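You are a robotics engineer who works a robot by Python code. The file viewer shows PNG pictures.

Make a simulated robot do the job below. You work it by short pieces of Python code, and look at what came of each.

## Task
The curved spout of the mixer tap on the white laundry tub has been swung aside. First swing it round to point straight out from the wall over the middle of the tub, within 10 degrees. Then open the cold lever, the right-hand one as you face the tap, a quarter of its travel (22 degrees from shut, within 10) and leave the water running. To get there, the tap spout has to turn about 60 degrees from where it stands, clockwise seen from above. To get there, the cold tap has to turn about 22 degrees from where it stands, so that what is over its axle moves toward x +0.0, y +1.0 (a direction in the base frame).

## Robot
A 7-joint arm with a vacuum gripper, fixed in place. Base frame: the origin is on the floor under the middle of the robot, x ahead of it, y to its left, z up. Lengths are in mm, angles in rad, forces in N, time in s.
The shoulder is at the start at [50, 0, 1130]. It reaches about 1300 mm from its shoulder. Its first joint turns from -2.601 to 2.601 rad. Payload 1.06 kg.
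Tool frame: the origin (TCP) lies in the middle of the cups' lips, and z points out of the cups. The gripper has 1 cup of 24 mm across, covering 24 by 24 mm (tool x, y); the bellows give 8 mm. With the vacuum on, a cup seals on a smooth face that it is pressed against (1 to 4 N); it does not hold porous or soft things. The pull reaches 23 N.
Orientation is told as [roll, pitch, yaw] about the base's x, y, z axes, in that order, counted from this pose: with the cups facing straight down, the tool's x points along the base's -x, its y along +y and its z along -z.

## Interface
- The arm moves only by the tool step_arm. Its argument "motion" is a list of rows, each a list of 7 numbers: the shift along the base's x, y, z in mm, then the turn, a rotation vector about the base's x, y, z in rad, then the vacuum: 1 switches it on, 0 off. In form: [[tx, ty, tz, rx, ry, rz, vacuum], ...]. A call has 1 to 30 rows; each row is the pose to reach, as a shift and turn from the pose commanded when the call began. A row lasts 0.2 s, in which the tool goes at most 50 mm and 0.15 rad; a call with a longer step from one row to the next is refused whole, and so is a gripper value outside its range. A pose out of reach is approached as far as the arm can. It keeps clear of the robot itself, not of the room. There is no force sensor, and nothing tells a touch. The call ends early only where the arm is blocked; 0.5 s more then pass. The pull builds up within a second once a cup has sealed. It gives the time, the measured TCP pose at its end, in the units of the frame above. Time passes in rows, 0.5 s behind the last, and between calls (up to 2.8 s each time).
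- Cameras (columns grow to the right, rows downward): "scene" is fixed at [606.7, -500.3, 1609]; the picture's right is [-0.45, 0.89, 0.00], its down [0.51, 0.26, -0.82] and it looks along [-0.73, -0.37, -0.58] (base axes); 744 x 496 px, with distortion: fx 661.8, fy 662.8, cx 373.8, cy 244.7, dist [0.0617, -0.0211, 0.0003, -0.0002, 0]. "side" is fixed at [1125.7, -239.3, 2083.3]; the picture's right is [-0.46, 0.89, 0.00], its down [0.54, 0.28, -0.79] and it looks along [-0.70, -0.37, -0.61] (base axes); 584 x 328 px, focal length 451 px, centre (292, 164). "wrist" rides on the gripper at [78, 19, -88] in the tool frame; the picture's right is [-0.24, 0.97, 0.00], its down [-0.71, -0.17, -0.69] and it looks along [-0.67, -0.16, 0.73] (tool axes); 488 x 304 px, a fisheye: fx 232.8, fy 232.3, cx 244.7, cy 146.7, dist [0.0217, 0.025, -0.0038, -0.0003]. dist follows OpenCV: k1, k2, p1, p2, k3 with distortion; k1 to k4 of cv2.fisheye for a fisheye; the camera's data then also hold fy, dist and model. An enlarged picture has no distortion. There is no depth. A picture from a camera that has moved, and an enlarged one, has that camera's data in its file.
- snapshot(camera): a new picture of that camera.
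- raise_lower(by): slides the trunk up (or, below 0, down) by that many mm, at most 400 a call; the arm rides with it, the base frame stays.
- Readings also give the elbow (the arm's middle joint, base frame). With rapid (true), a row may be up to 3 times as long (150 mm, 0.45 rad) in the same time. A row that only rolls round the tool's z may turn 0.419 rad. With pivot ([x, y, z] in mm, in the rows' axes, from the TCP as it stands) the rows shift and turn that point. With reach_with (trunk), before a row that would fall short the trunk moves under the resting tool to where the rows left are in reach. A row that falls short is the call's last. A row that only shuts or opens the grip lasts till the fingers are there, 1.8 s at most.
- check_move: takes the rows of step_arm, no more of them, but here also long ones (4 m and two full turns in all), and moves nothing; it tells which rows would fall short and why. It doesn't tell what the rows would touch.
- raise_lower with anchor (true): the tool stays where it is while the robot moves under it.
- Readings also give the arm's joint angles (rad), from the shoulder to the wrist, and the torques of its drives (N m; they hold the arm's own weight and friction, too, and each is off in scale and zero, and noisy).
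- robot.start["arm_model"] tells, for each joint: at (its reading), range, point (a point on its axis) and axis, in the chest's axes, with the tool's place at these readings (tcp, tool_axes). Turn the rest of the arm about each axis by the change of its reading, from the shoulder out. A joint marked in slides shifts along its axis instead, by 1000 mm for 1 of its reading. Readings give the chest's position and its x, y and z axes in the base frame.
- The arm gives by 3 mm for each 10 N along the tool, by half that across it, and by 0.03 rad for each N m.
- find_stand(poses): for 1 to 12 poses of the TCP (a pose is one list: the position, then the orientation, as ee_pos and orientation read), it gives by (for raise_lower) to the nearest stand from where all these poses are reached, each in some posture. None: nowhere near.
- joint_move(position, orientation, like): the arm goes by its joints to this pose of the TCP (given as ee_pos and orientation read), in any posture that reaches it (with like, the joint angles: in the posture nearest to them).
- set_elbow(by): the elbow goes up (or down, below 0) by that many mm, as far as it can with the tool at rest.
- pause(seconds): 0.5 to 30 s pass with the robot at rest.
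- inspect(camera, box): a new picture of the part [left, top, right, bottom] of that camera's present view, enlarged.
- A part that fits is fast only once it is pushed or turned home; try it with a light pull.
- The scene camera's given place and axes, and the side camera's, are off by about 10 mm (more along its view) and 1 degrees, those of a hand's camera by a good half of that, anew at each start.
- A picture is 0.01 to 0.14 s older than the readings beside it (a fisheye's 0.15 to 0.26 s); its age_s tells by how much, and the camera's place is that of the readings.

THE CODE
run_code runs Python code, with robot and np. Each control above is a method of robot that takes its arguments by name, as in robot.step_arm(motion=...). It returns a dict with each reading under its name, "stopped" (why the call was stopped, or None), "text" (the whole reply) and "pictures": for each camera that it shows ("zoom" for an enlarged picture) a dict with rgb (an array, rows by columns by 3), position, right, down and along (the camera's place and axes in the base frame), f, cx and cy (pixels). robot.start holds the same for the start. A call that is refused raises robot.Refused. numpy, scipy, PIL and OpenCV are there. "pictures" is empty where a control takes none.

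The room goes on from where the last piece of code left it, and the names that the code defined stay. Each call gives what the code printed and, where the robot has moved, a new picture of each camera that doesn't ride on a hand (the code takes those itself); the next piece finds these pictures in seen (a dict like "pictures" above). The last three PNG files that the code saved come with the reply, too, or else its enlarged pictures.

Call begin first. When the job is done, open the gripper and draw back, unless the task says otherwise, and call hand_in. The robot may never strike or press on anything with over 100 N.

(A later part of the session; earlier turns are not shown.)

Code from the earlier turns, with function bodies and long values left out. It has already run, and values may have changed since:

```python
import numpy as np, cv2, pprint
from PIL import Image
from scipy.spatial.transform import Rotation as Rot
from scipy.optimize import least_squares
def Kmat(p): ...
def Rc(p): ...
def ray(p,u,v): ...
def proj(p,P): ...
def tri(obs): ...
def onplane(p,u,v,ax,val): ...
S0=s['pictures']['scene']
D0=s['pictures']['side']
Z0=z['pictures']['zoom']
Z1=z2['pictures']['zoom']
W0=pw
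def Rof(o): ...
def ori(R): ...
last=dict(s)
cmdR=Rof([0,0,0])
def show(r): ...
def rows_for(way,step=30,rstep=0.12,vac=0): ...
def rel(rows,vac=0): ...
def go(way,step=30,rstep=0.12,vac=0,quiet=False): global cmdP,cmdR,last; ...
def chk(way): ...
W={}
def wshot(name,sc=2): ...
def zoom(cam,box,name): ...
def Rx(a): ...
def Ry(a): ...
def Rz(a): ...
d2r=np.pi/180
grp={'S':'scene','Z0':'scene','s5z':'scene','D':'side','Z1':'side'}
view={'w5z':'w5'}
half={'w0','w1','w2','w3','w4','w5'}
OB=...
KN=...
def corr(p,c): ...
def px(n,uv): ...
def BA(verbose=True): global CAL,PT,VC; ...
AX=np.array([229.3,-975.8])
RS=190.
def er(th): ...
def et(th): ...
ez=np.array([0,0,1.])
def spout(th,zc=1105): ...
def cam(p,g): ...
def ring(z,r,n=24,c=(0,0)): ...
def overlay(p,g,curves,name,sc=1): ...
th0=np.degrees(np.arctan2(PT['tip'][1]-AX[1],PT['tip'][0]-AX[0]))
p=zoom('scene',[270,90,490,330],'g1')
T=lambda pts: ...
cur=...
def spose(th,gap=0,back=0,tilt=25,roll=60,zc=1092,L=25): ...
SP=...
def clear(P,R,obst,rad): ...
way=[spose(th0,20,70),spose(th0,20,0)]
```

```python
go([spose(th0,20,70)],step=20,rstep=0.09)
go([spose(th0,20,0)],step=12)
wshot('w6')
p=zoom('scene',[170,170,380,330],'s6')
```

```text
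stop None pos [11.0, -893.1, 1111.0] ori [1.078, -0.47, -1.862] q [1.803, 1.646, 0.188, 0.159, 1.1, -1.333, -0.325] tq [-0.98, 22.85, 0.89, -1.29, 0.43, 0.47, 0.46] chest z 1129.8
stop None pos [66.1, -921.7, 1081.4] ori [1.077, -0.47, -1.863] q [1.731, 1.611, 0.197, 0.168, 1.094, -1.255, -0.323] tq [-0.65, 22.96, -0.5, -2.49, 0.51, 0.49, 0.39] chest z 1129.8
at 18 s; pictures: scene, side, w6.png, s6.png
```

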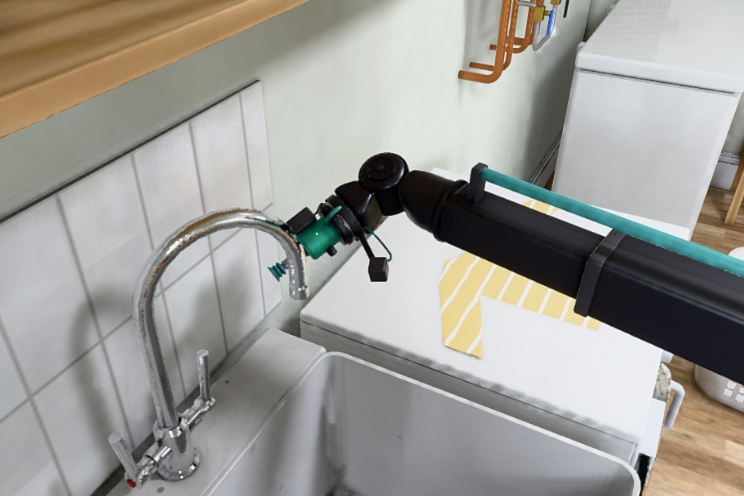

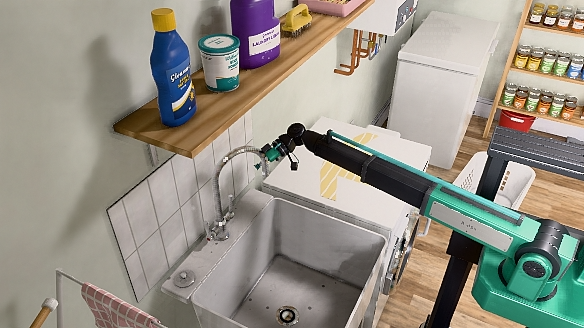

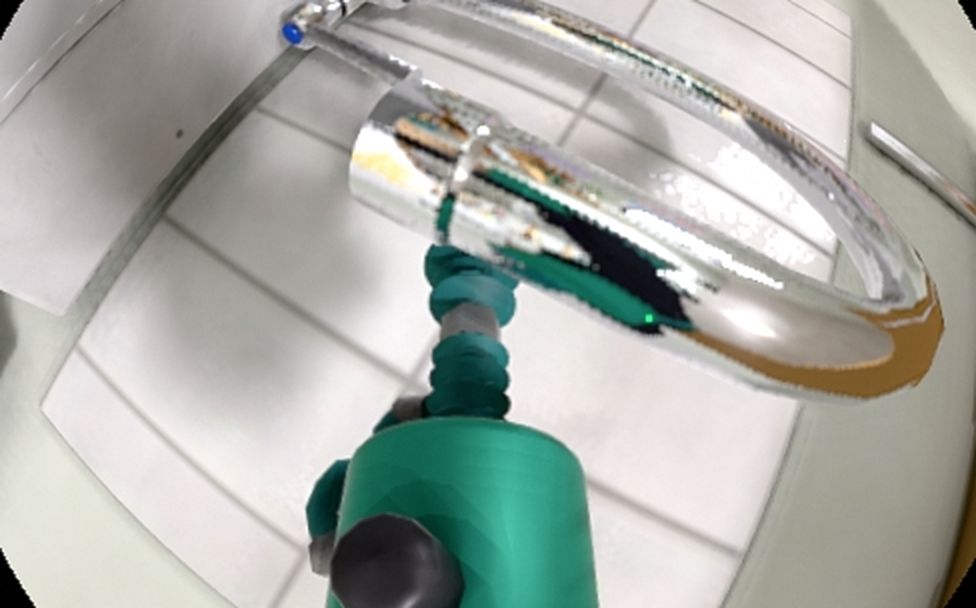

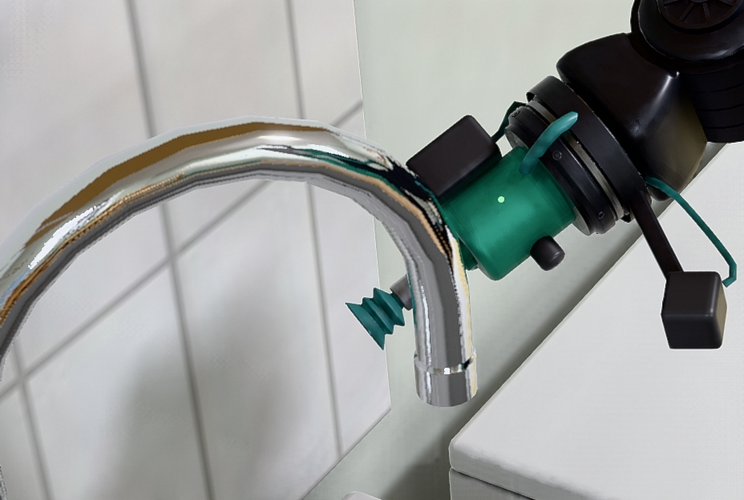

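```python
go([spose(th0,0,0)],step=5)
go([spose(t) for t in np.arange(148,134.9,-1.5)],step=10)
wshot('w7')
p=zoom('scene',[130,170,400,370],'s7')
overlay(p,'scene',[(spout(136,1115),(255,0,0)),(spout(th0,1115),(0,0,255))],'s7')
```

```text
stop None pos [75.4, -904.3, 1082.1] ori [1.077, -0.47, -1.863] q [1.723, 1.611, 0.188, 0.159, 1.093, -1.246, -0.318] tq [-0.81, 22.03, -0.2, -2.18, 0.47, 0.33, 0.41] chest z 1129.8
stop None pos [94.3, -870.8, 1082.7] ori [1.076, -0.472, -2.097] q [1.677, 1.616, 0.152, 0.122, 1.009, -1.004, -0.161] tq [-1.04, 20.24, -0.22, -1.73, 0.37, 0.55, 0.42] chest z 1129.8
at 22 s; pictures: scene, side, w7.png, s7.png
```

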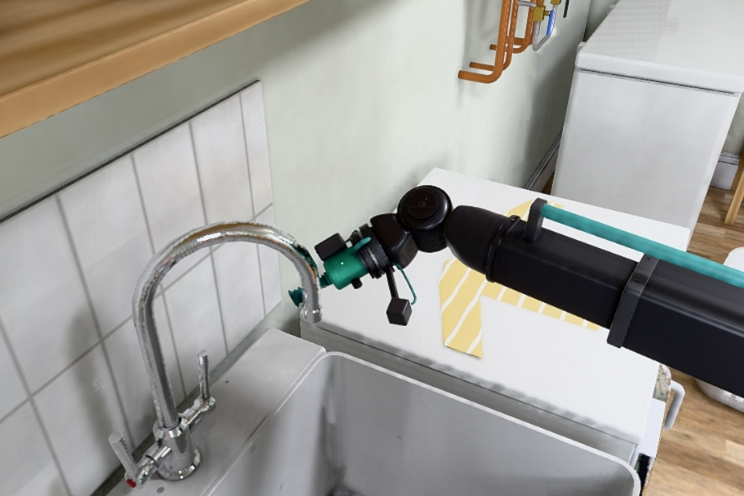

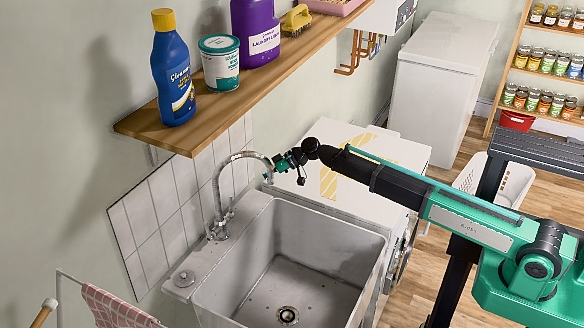

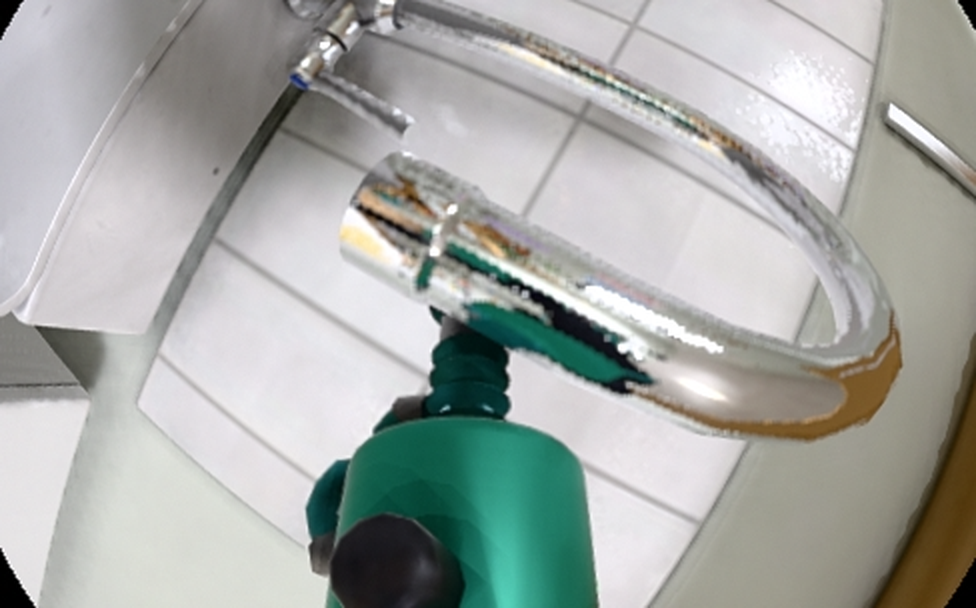

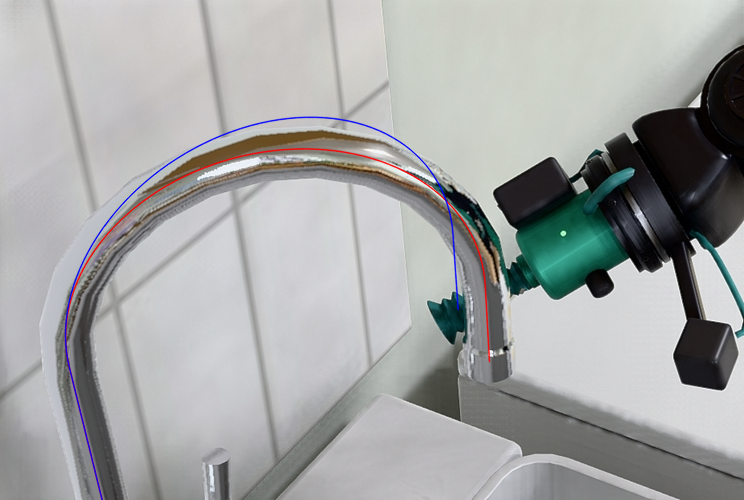

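```python
go([spose(t) for t in np.arange(134.5,94.9,-1.52)],step=10)
wshot('w8')
p=zoom('scene',[110,200,400,450],'s8')
overlay(p,'scene',[(spout(95,1115),(255,0,0)),(spout(90,1115),(0,0,255))],'s8')
```

```text
stop None pos [195.8, -809.4, 1082.3] ori [1.08, -0.467, -2.816] q [1.368, 1.625, 0.098, 0.07, -0.22, -0.501, 1.293] tq [-1.16, 17.6, 0.29, -1.8, -0.22, 0.91, 0.49] chest z 1129.8
at 28 s; pictures: scene, side, w8.png, s8.png
```

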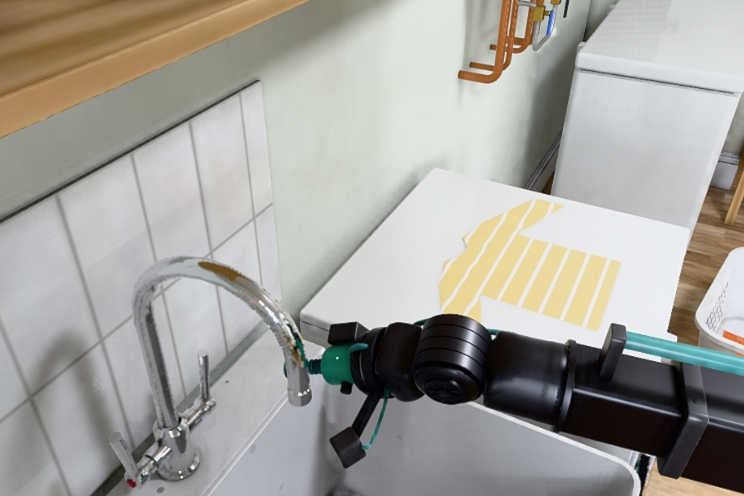

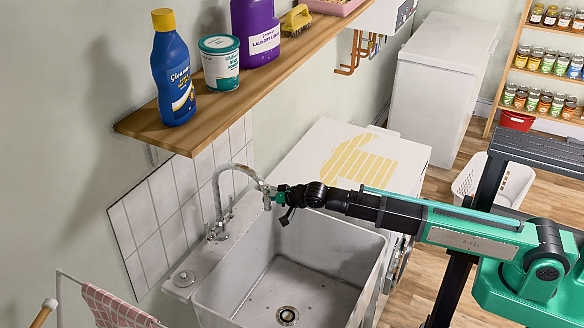

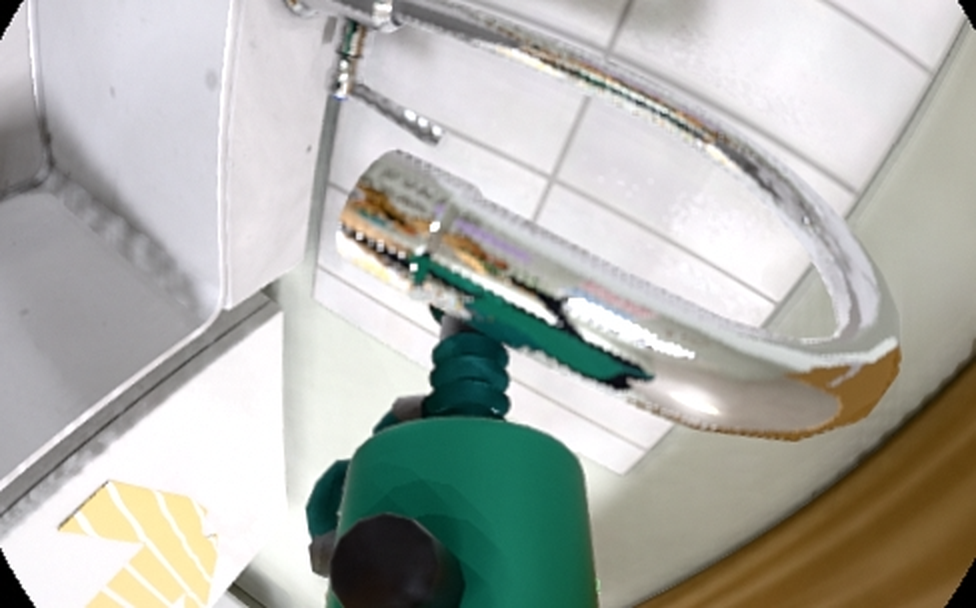

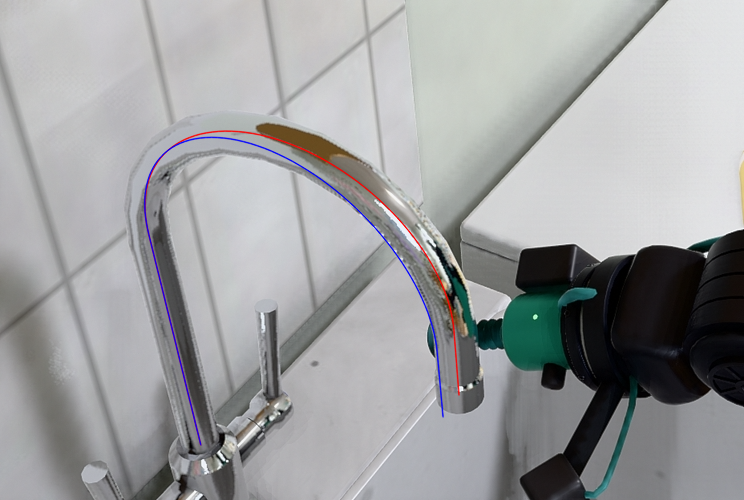

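```python
go([spose(t) for t in (94,93,92,91,90.3)],step=10)
go([spose(90.3,25,0)],step=8)
go([spose(90.3,35,70)],step=15)
wshot('w9')
p=zoom('scene',[110,200,400,450],'s9')
overlay(p,'scene',[(spout(100,1115),(255,0,0)),(spout(90,1115),(0,0,255)),(spout(80,1115),(255,0,0))],'s9')
```

```text
stop None pos [209.0, -807.5, 1081.4] ori [1.077, -0.469, -2.898] q [1.325, 1.623, 0.099, 0.072, -0.431, -0.539, 1.527] tq [-1.63, 17.57, 0.69, -1.55, -0.25, 0.9, 0.43] chest z 1129.8
stop None pos [184.9, -806.7, 1082.3] ori [1.08, -0.468, -2.898] q [1.363, 1.623, 0.098, 0.07, -0.368, -0.524, 1.457] tq [-1.3, 17.06, 0.67, -1.41, -0.33, 0.89, 0.45] chest z 1129.8
stop None pos [173.0, -744.0, 1111.8] ori [1.08, -0.467, -2.898] q [1.358, 1.679, 0.066, 0.038, -0.346, -0.578, 1.429] tq [-1.2, 15.27, 1.75, -1.07, -0.32, 0.94, 0.45] chest z 1129.8
at 33 s; pictures: scene, side, w9.png, s9.png
```

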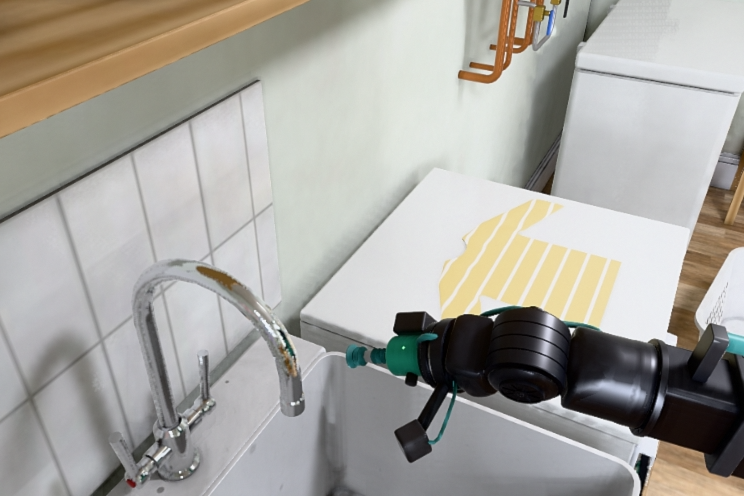

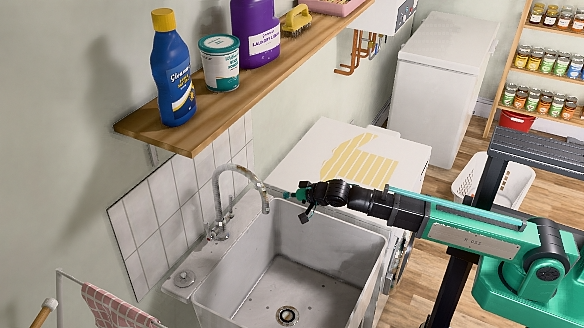

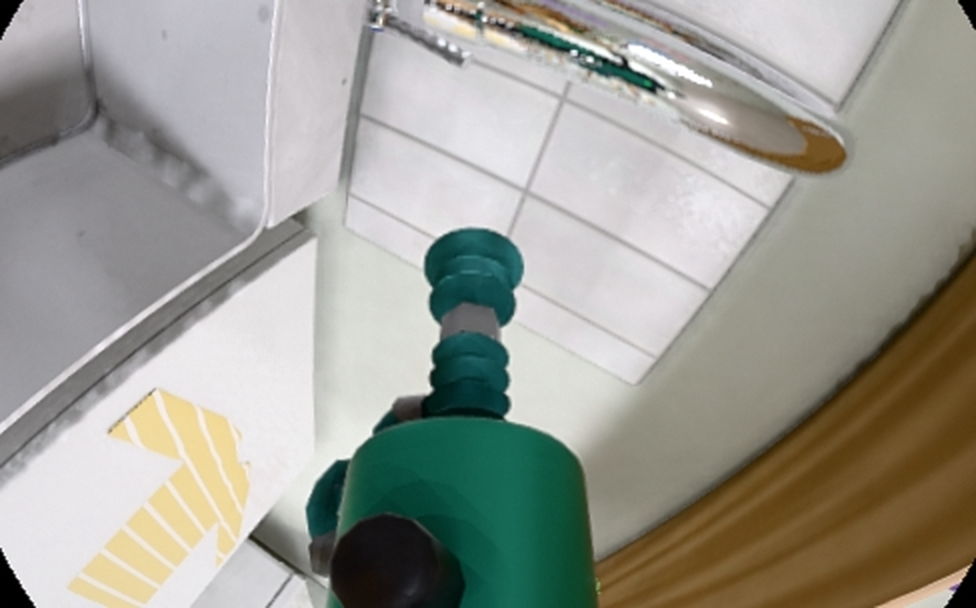

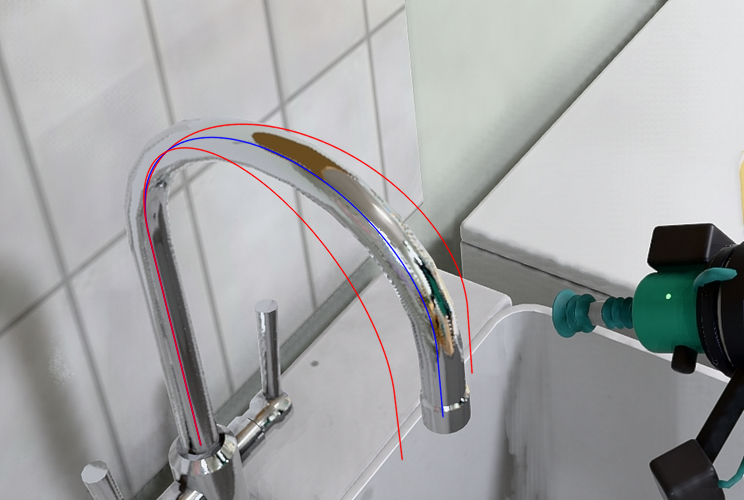

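```python
AXL=np.array([0,-975.5,912.])
def lever(phi,side=-1):
    a=np.array([229.3+side*63.5,0,0]);b=np.array([229.3+side*74.2,0,83.5])
    return AXL+np.linspace(a,b,30)@Rx(-phi*d2r).T
def unit(v): v=np.array(v,float);return v/np.linalg.norm(v)
def lpose(phi,gap=0,back=0,h=67,L=25,roll=50):
    zt=unit([0.74,-0.36,-0.55]);u=unit([-10.7,0,83.5])
    n=unit(np.cross(u,zt));n*=np.sign(n[1])
    up=unit(ez-zt*(ez@zt));sd=unit(np.cross(up,zt));sd*=np.sign(sd[1])
    xt=np.cos(roll*d2r)*up+np.sin(roll*d2r)*sd
    R=np.c_[xt,np.cross(zt,xt),zt]
    C=np.array([165.8,0,0])+h*u-(7+7.5+gap)*n
    Q=Rx(-phi*d2r)
    return AXL+Q@(C+(L-back)*zt),Q@R
Pl,Rl=lpose(0,12,70)
Rmid=Rot.from_rotvec(0.3*Rot.from_matrix(Rl@cmdR.T).as_rotvec()).as_matrix()@cmdR
way=[([60,-750,1110],Rmid),([40,-860,1080],Rl),(Pl,Rl),lpose(0,12,0)]
f=lambda t:[int(a) for a in t]
for P,R in rows_for(way,30,0.15): print(P.round(0),f(clear(P,R,spout(90,1115),11)),f(clear(P,R,lever(0),7.5))[:2])
for ph in (0,11,22): print(f(clear(*lpose(ph),spout(90,1115),11)),f(clear(*lpose(ph),lever(ph),7.5)))
chk(way+[lpose(0),lpose(11),lpose(22),lpose(22,12),lpose(22,12,70)])
p=zoom('scene',[150,335,270,435],'s10')
overlay(p,'scene',[(lever(a),c) for a,c in ((0,(0,0,255)),(12,(255,0,0)),(22,(0,200,0)),(32,(255,0,0)))],'s10')
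```

```text
[ 146. -746. 1111.] [71, 104, 287, 236] [241, 294]
[ 117. -748. 1111.] [97, 110, 286, 236] [243, 296]
[  89. -749. 1110.] [124, 123, 284, 235] [247, 301]
[  60. -750. 1110.] [152, 141, 283, 235] [255, 309]
[  57. -768. 1105.] [152, 136, 265, 230] [239, 292]
[  53. -787. 1100.] [155, 135, 246, 225] [223, 275]
[  50. -805. 1095.] [159, 137, 227, 220] [208, 258]
[  47. -823. 1090.] [165, 143, 209, 215] [194, 243]
[  43. -842. 1085.] [173, 154, 188, 210] [180, 229]
[  40. -860. 1080.] [183, 167, 164, 205] [168, 216]
[  52. -880. 1067.] [180, 154, 144, 192] [142, 192]
[  64. -901. 1054.] [162, 144, 123, 179] [116, 168]
[  76. -921. 1041.] [143, 136, 103, 166] [91, 145]
[  87. -942. 1028.] [126, 132, 82, 153] [67, 123]
[  99. -962. 1015.] [111, 124, 62, 140] [45, 100]
[ 111. -982. 1002.] [98, 108, 42, 127] [29, 80]
[ 129. -991.  989.] [82, 88, 33, 114] [13, 57]
[ 146. -999.  976.] [66, 69, 25, 101] [7, 36]
[  163. -1008.   963.] [52, 49, 16, 88] [9, 16]
[43, 49, 27, 89] [-2, 11, 27, 89]
[41, 69, 41, 92] [-2, 11, 41, 92]
[40, 77, 54, 93] [-2, 11, 54, 93]
every row is in reach
at 33 s; pictures: scene, side, s10.png
```

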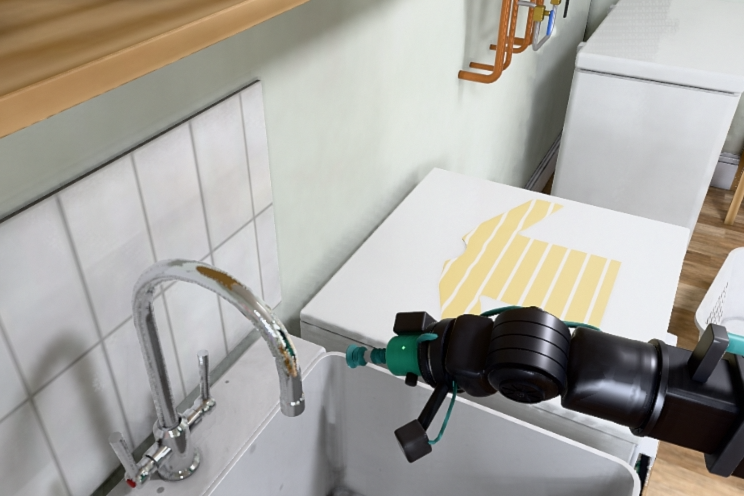

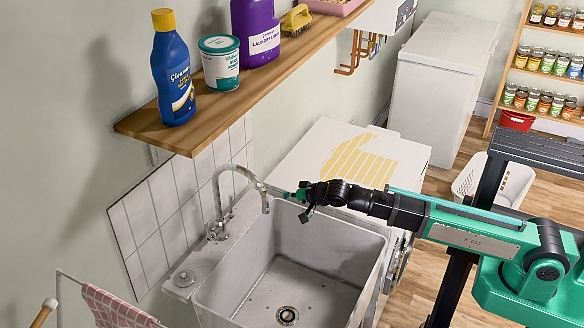

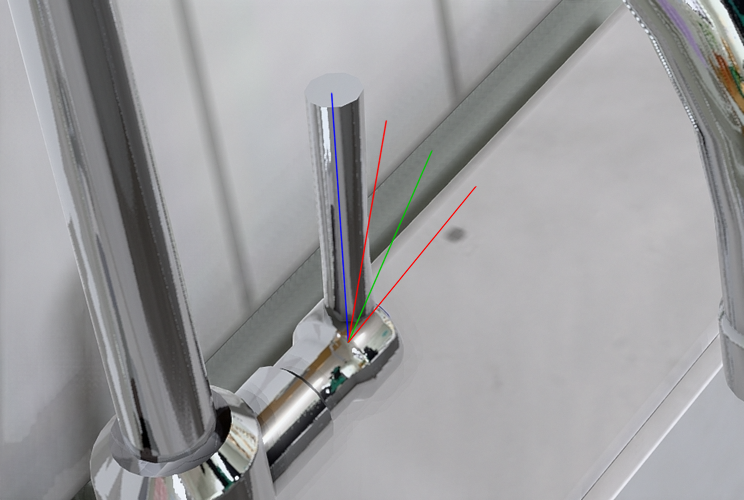

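```python
go(way[:2],step=25,rstep=0.1)
go(way[2:3],step=15)
pw=wshot('w11')
overlay(pw,'wrist',[(lever(0),(255,0,0)),(spout(90,1115),(0,0,255))],'w11',2)
p=zoom('scene',[120,240,380,440],'s11')
```

```text
stop None pos [40.0, -858.5, 1080.4] ori [0.85, 0.562, -2.458] q [1.763, 1.644, 0.176, 0.15, 0.949, -1.4, 0.904] tq [-1.08, 22.16, 1.36, -1.2, 0.4, 0.51, 0.4] chest z 1129.8
stop None pos [111.4, -980.5, 1001.7] ori [0.847, 0.56, -2.46] q [1.662, 1.55, 0.23, 0.206, 0.951, -1.262, 0.887] tq [-0.38, 25.54, -2.46, -3.55, 0.43, 0.51, 0.37] chest z 1129.8
at 39 s; pictures: scene, side, w11.png, s11.png
```

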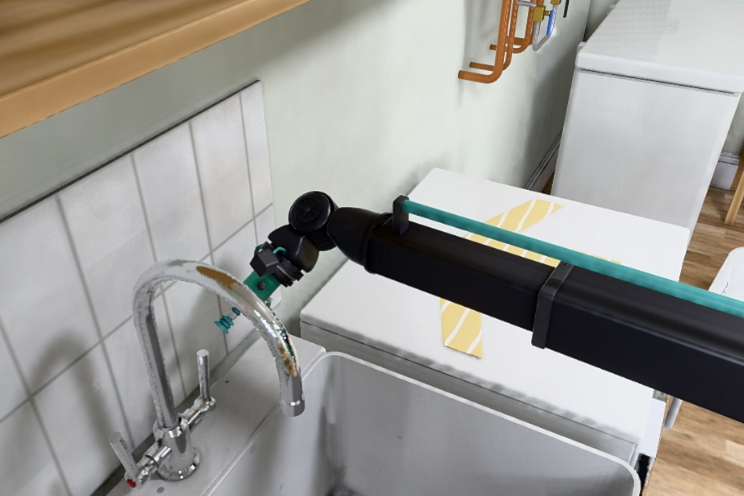

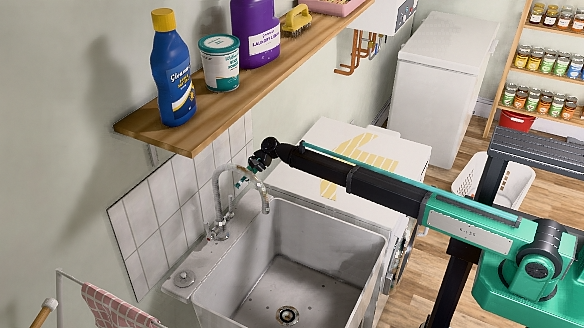

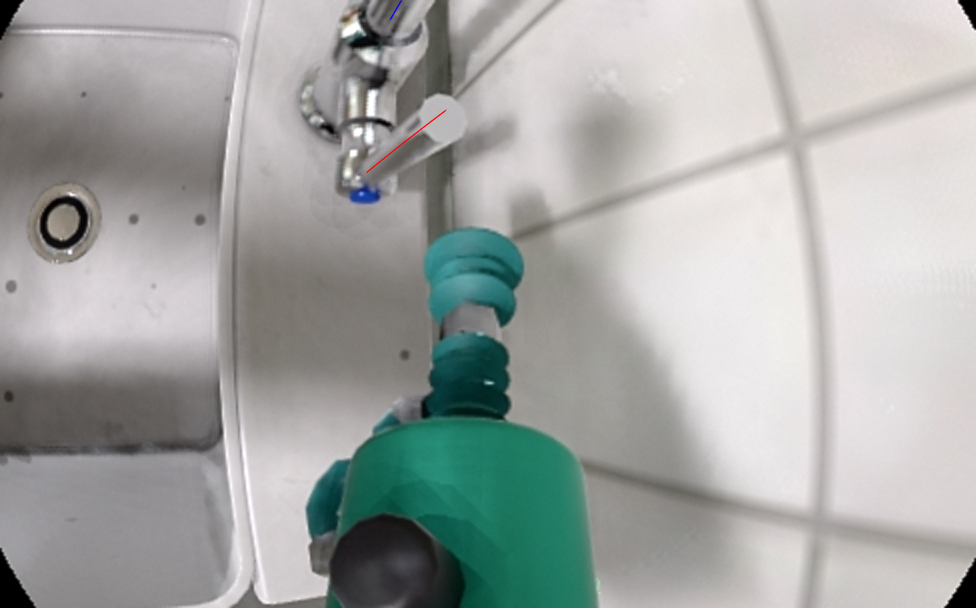

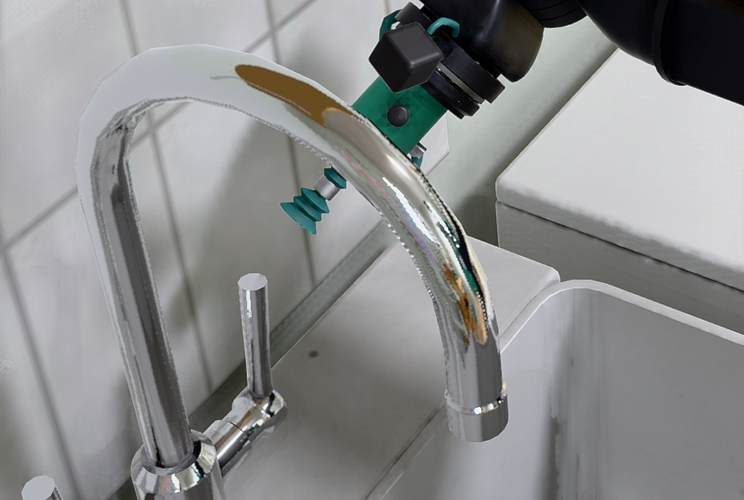

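```python
go([lpose(0,12,0)],step=8)
pw=wshot('w12')
overlay(pw,'wrist',[(lever(0),(255,0,0))],'w12',2)
def lshot(n):
    p=zoom('scene',[150,320,270,420],n)
    overlay(p,'scene',[(lever(a),c) for a,c in ((0,(0,0,255)),(12,(255,0,0)),(22,(0,200,0)),(32,(255,0,0)))],n);return p
lshot('s12');
```

```text
stop None pos [163.8, -1006.1, 963.8] ori [0.851, 0.559, -2.463] q [1.604, 1.51, 0.241, 0.216, 0.953, -1.19, 0.887] tq [-0.44, 25.44, -3.19, -4.24, 0.44, 0.47, 0.33] chest z 1129.8
at 42 s; pictures: scene, side, w12.png, s12.png
```

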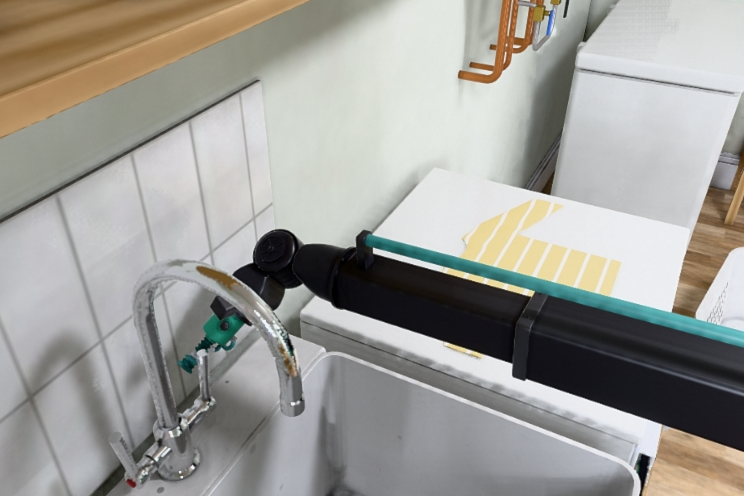

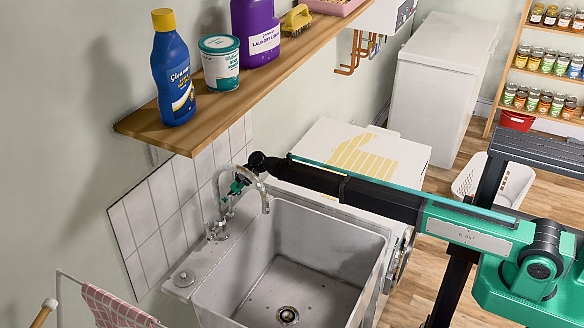

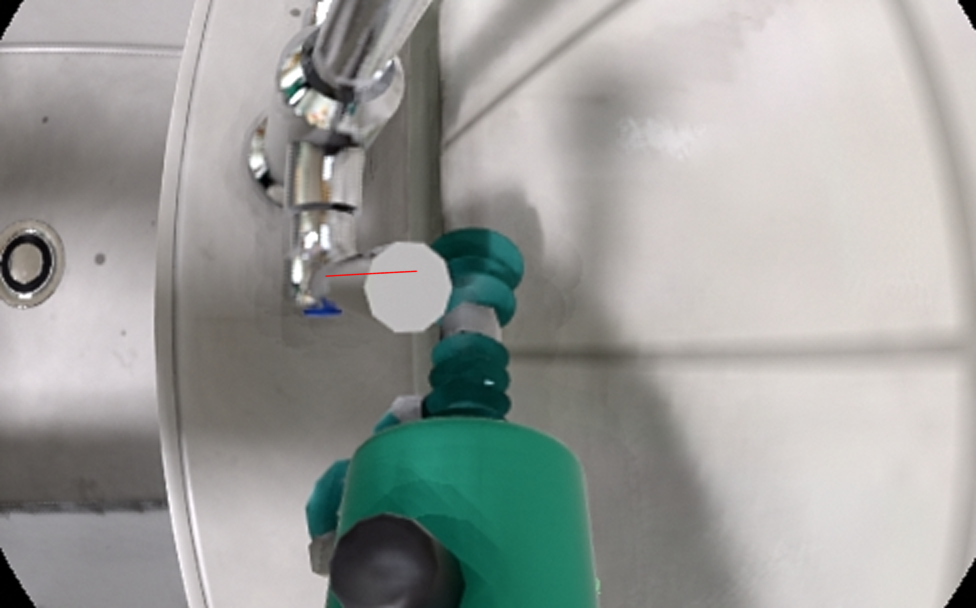

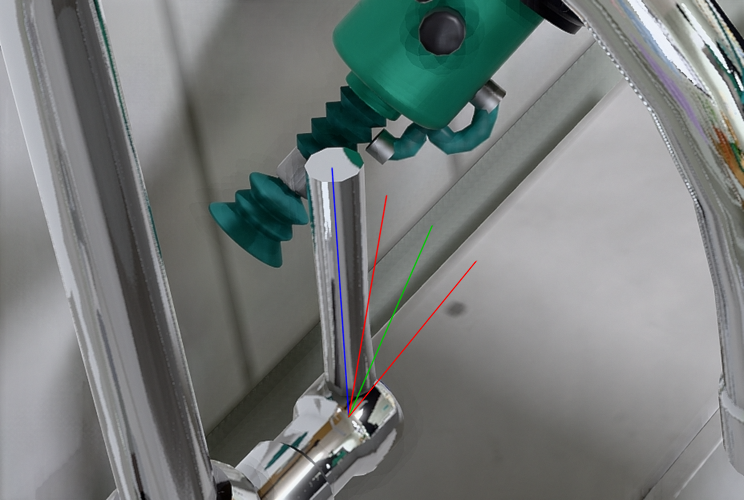

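```python
go([lpose(0,0,0)],step=3)
go([lpose(a) for a in np.arange(1.4,14.1,1.4)],step=5)
pw=wshot('w13')
overlay(pw,'wrist',[(lever(14),(255,0,0))],'w13',2)
lshot('s13');
```

```text
stop None pos [167.4, -998.2, 963.6] ori [0.851, 0.56, -2.461] q [1.597, 1.508, 0.237, 0.213, 0.951, -1.183, 0.89] tq [-3.07, 24.43, -7.32, -8.74, 0.48, -0.25, 0.43] chest z 1129.8
stop None pos [167.2, -984.0, 966.6] ori [1.059, 0.4, -2.361] q [1.6, 1.487, 0.218, 0.194, 1.079, -1.045, 0.634] tq [-3.03, 23.72, -7.38, -8.35, 0.67, -0.11, 0.36] chest z 1129.8
at 48 s; pictures: scene, side, w13.png, s13.png
```

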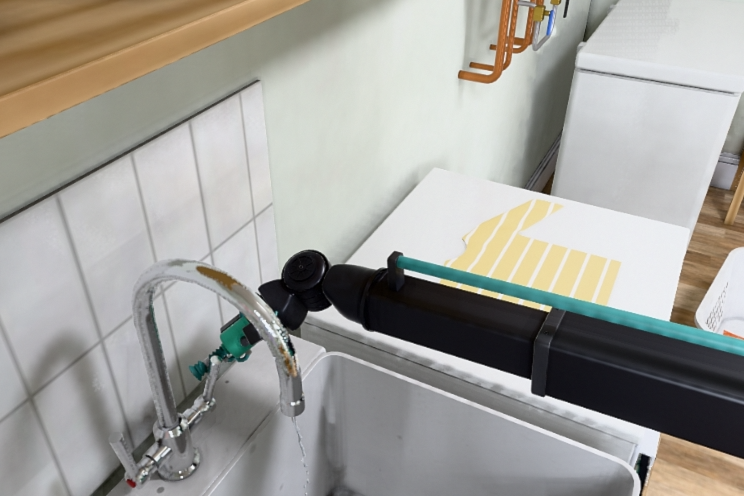

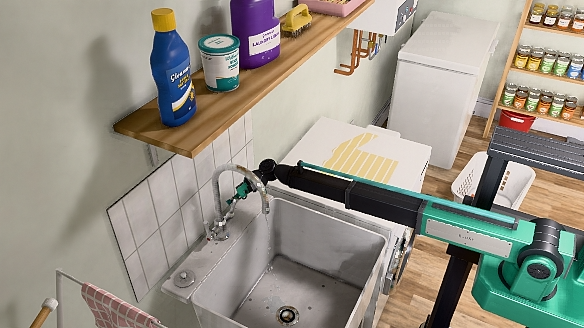

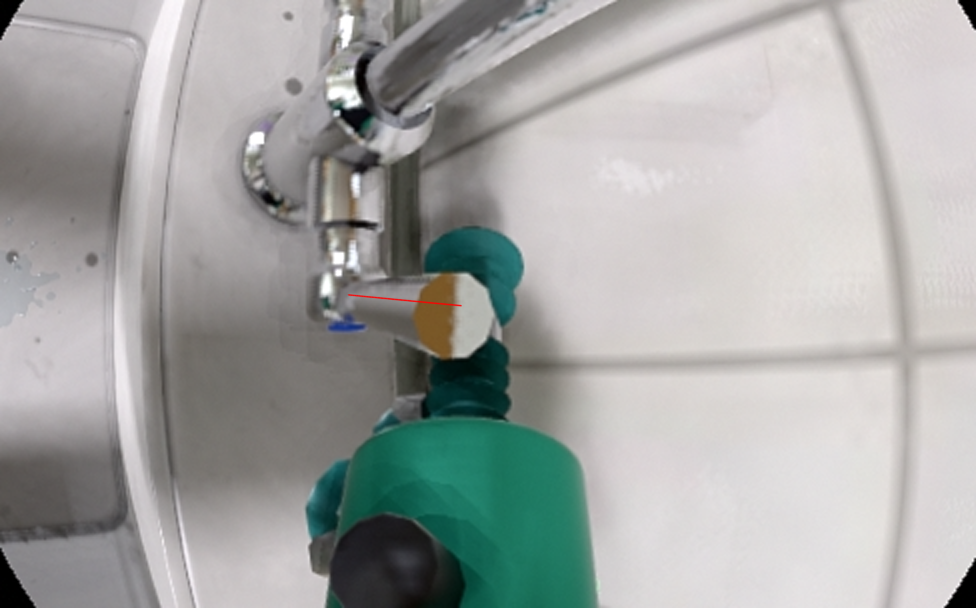

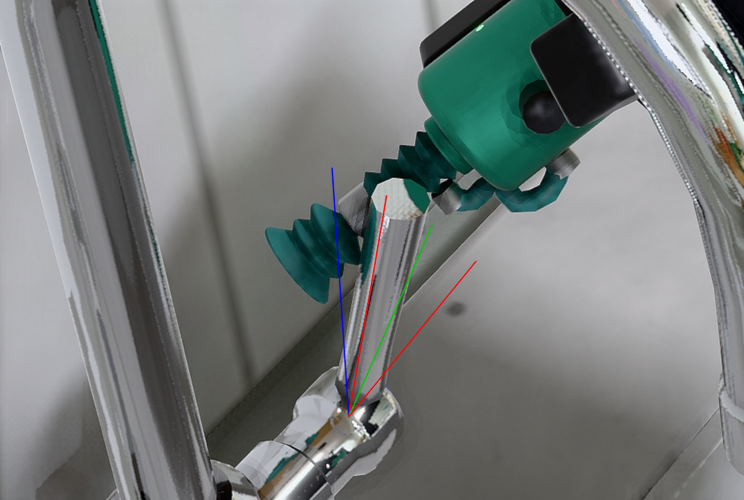

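```python
go([lpose(a) for a in np.linspace(15,21.7,7)],step=5)
go([lpose(21.7,14,0)],step=4)
pw=wshot('w14')
overlay(pw,'wrist',[(lever(22),(255,0,0))],'w14',2)
lshot('s14');
```

```text
stop None pos [168.6, -976.3, 970.0] ori [1.158, 0.306, -2.325] q [1.602, 1.471, 0.209, 0.187, 1.166, -0.986, 0.476] tq [-3.22, 23.43, -8.31, -9.25, 0.63, -0.23, 0.42] chest z 1129.8
stop None pos [163.3, -986.9, 972.2] ori [1.161, 0.305, -2.324] q [1.607, 1.477, 0.215, 0.192, 1.166, -0.991, 0.478] tq [-1.26, 24.51, -4.99, -5.59, 0.39, 0.41, 0.47] chest z 1129.8
at 56 s; pictures: scene, side, w14.png, s14.png
```

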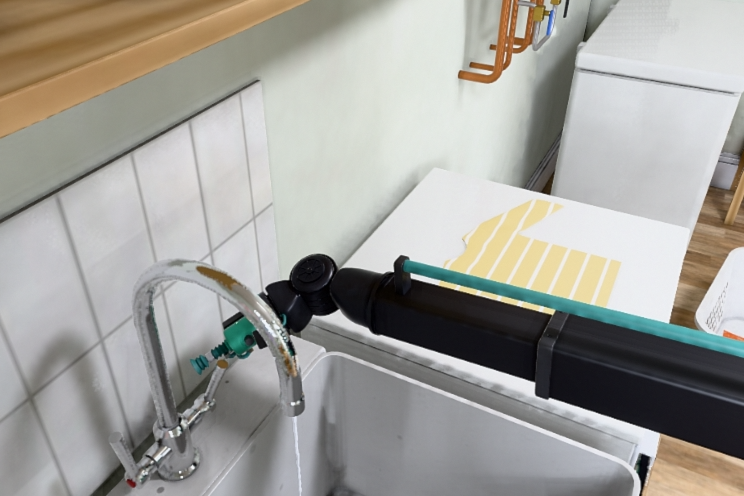

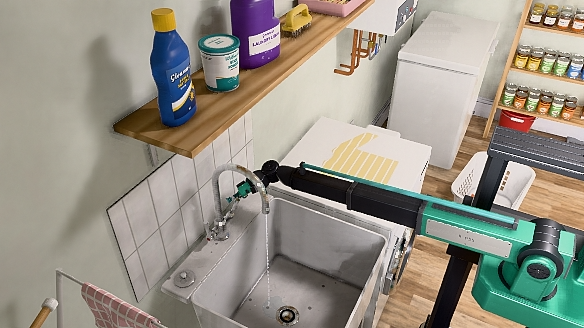

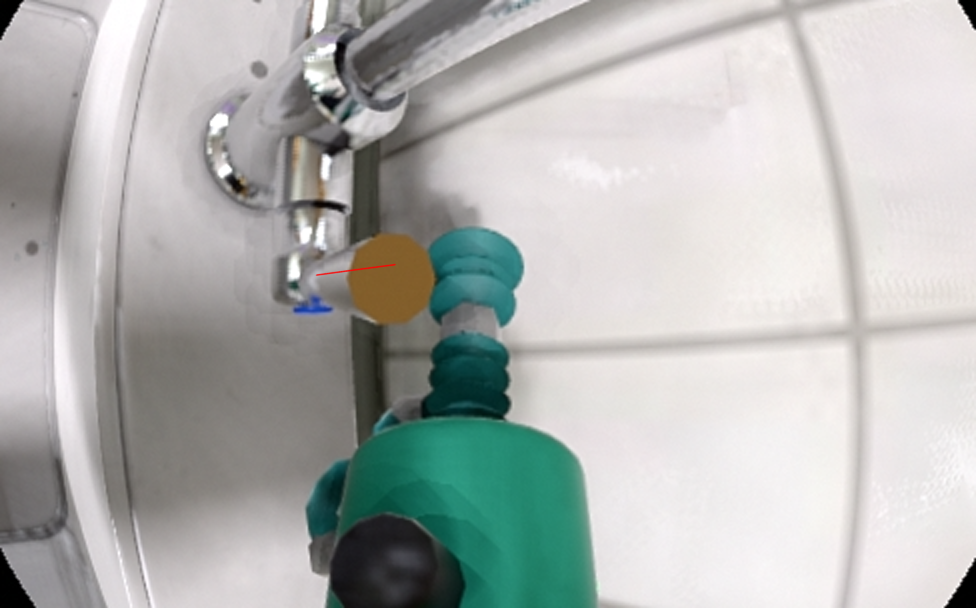

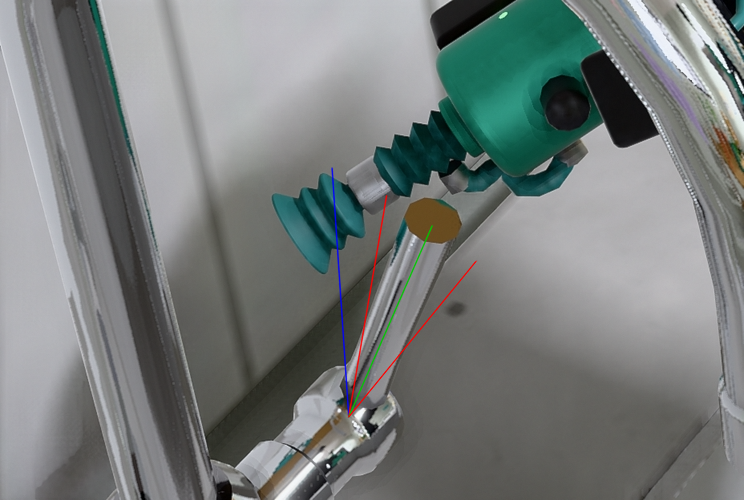

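```python
w1=[lpose(21.7,14,90)]
w2=[([20,-860,1060],None),([-20,-760,1130],None)]
for P,R in rows_for(w1+w2,25): print(P.round(0),f(clear(P,R,spout(90,1115),11)),f(clear(P,R,lever(22),7.5))[:2])
go(w1,step=8)
go(w2,step=20)
robot.pause(seconds=10)
p=zoom('scene',[90,240,350,496],'s15')
overlay(p,'scene',[(spout(90,1115),(0,0,255)),(lever(22),(0,200,0)),(lever(0,1),(255,0,0))],'s15',2)
zoom('side',[150,140,400,328],'d15')
pw=wshot('w15')
overlay(pw,'wrist',[(lever(22),(255,0,0)),(spout(90,1115),(0,0,255))],'w15',2)
```

```text
[ 146. -976.  980.] [64, 93, 55, 105] [9, 36]
[ 129. -964.  989.] [81, 99, 67, 114] [15, 56]
[ 112. -952.  998.] [100, 107, 79, 122] [28, 78]
[  95. -940. 1006.] [119, 119, 91, 131] [46, 99]
[  80. -924. 1017.] [139, 129, 107, 142] [67, 122]
[  65. -908. 1028.] [158, 141, 123, 152] [89, 145]
[  50. -892. 1038.] [179, 156, 139, 163] [112, 168]
[  35. -876. 1049.] [194, 171, 155, 174] [135, 192]
[  20. -860. 1060.] [201, 188, 171, 185] [159, 214]
[  13. -843. 1072.] [203, 198, 187, 196] [177, 231]
[   7. -827. 1083.] [206, 210, 204, 208] [196, 248]
[   0. -810. 1095.] [210, 222, 221, 220] [215, 266]
[  -7. -793. 1107.] [216, 236, 237, 231] [235, 285]
[ -13. -777. 1118.] [223, 250, 254, 243] [255, 303]
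[ -20. -760. 1130.] [231, 266, 271, 255] [275, 322]
stop None pos [92.9, -937.2, 1006.4] ori [1.161, 0.305, -2.324] q [1.691, 1.511, 0.192, 0.169, 1.159, -1.082, 0.476] tq [-0.7, 23.21, -3.18, -4.2, 0.48, 0.4, 0.4] chest z 1129.8
stop None pos [-20.2, -758.7, 1130.4] ori [1.161, 0.305, -2.324] q [1.888, 1.679, 0.117, 0.096, 1.136, -1.332, 0.553] tq [-1.31, 18.04, 2.18, -0.41, 0.62, 0.46, 0.4] chest z 1129.8
at 72 s; pictures: scene, side, s15.png, d15.png, w15.png
```

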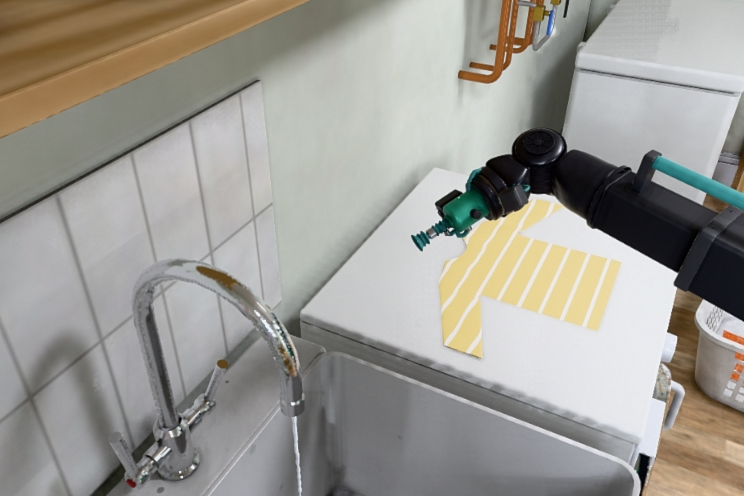

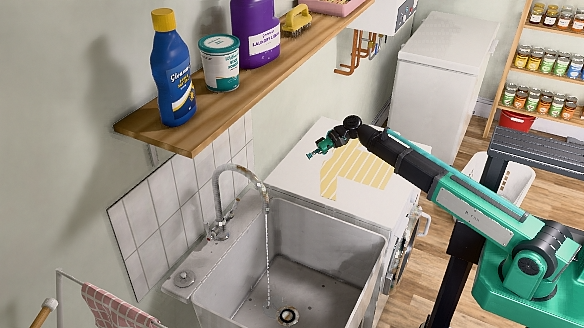

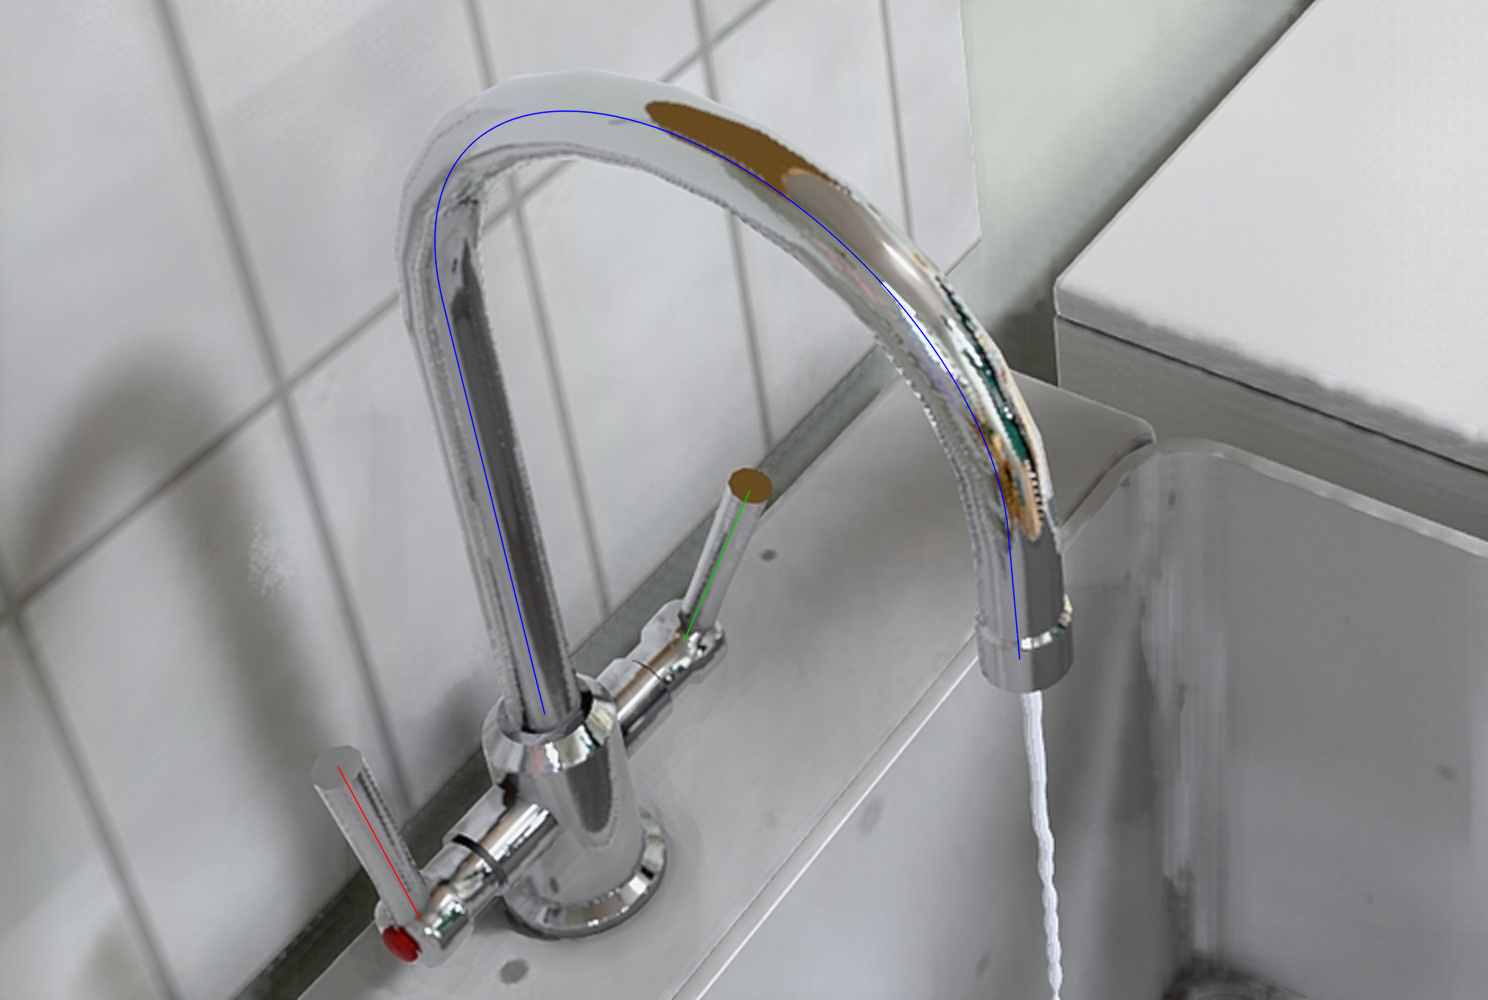

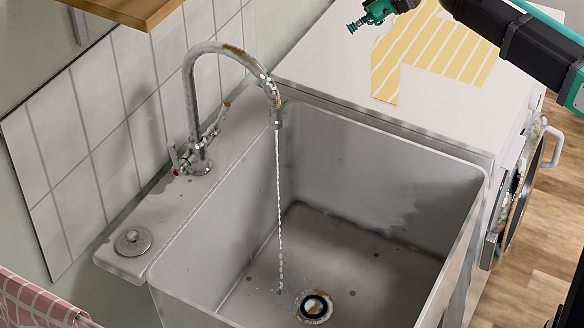

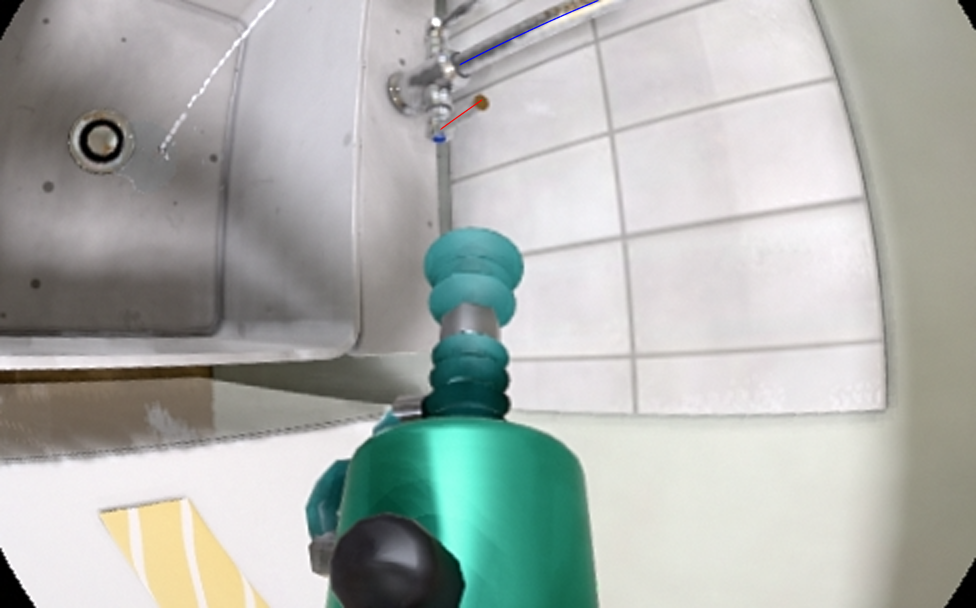

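Request:
hand_in()

```text
Handed in.
```

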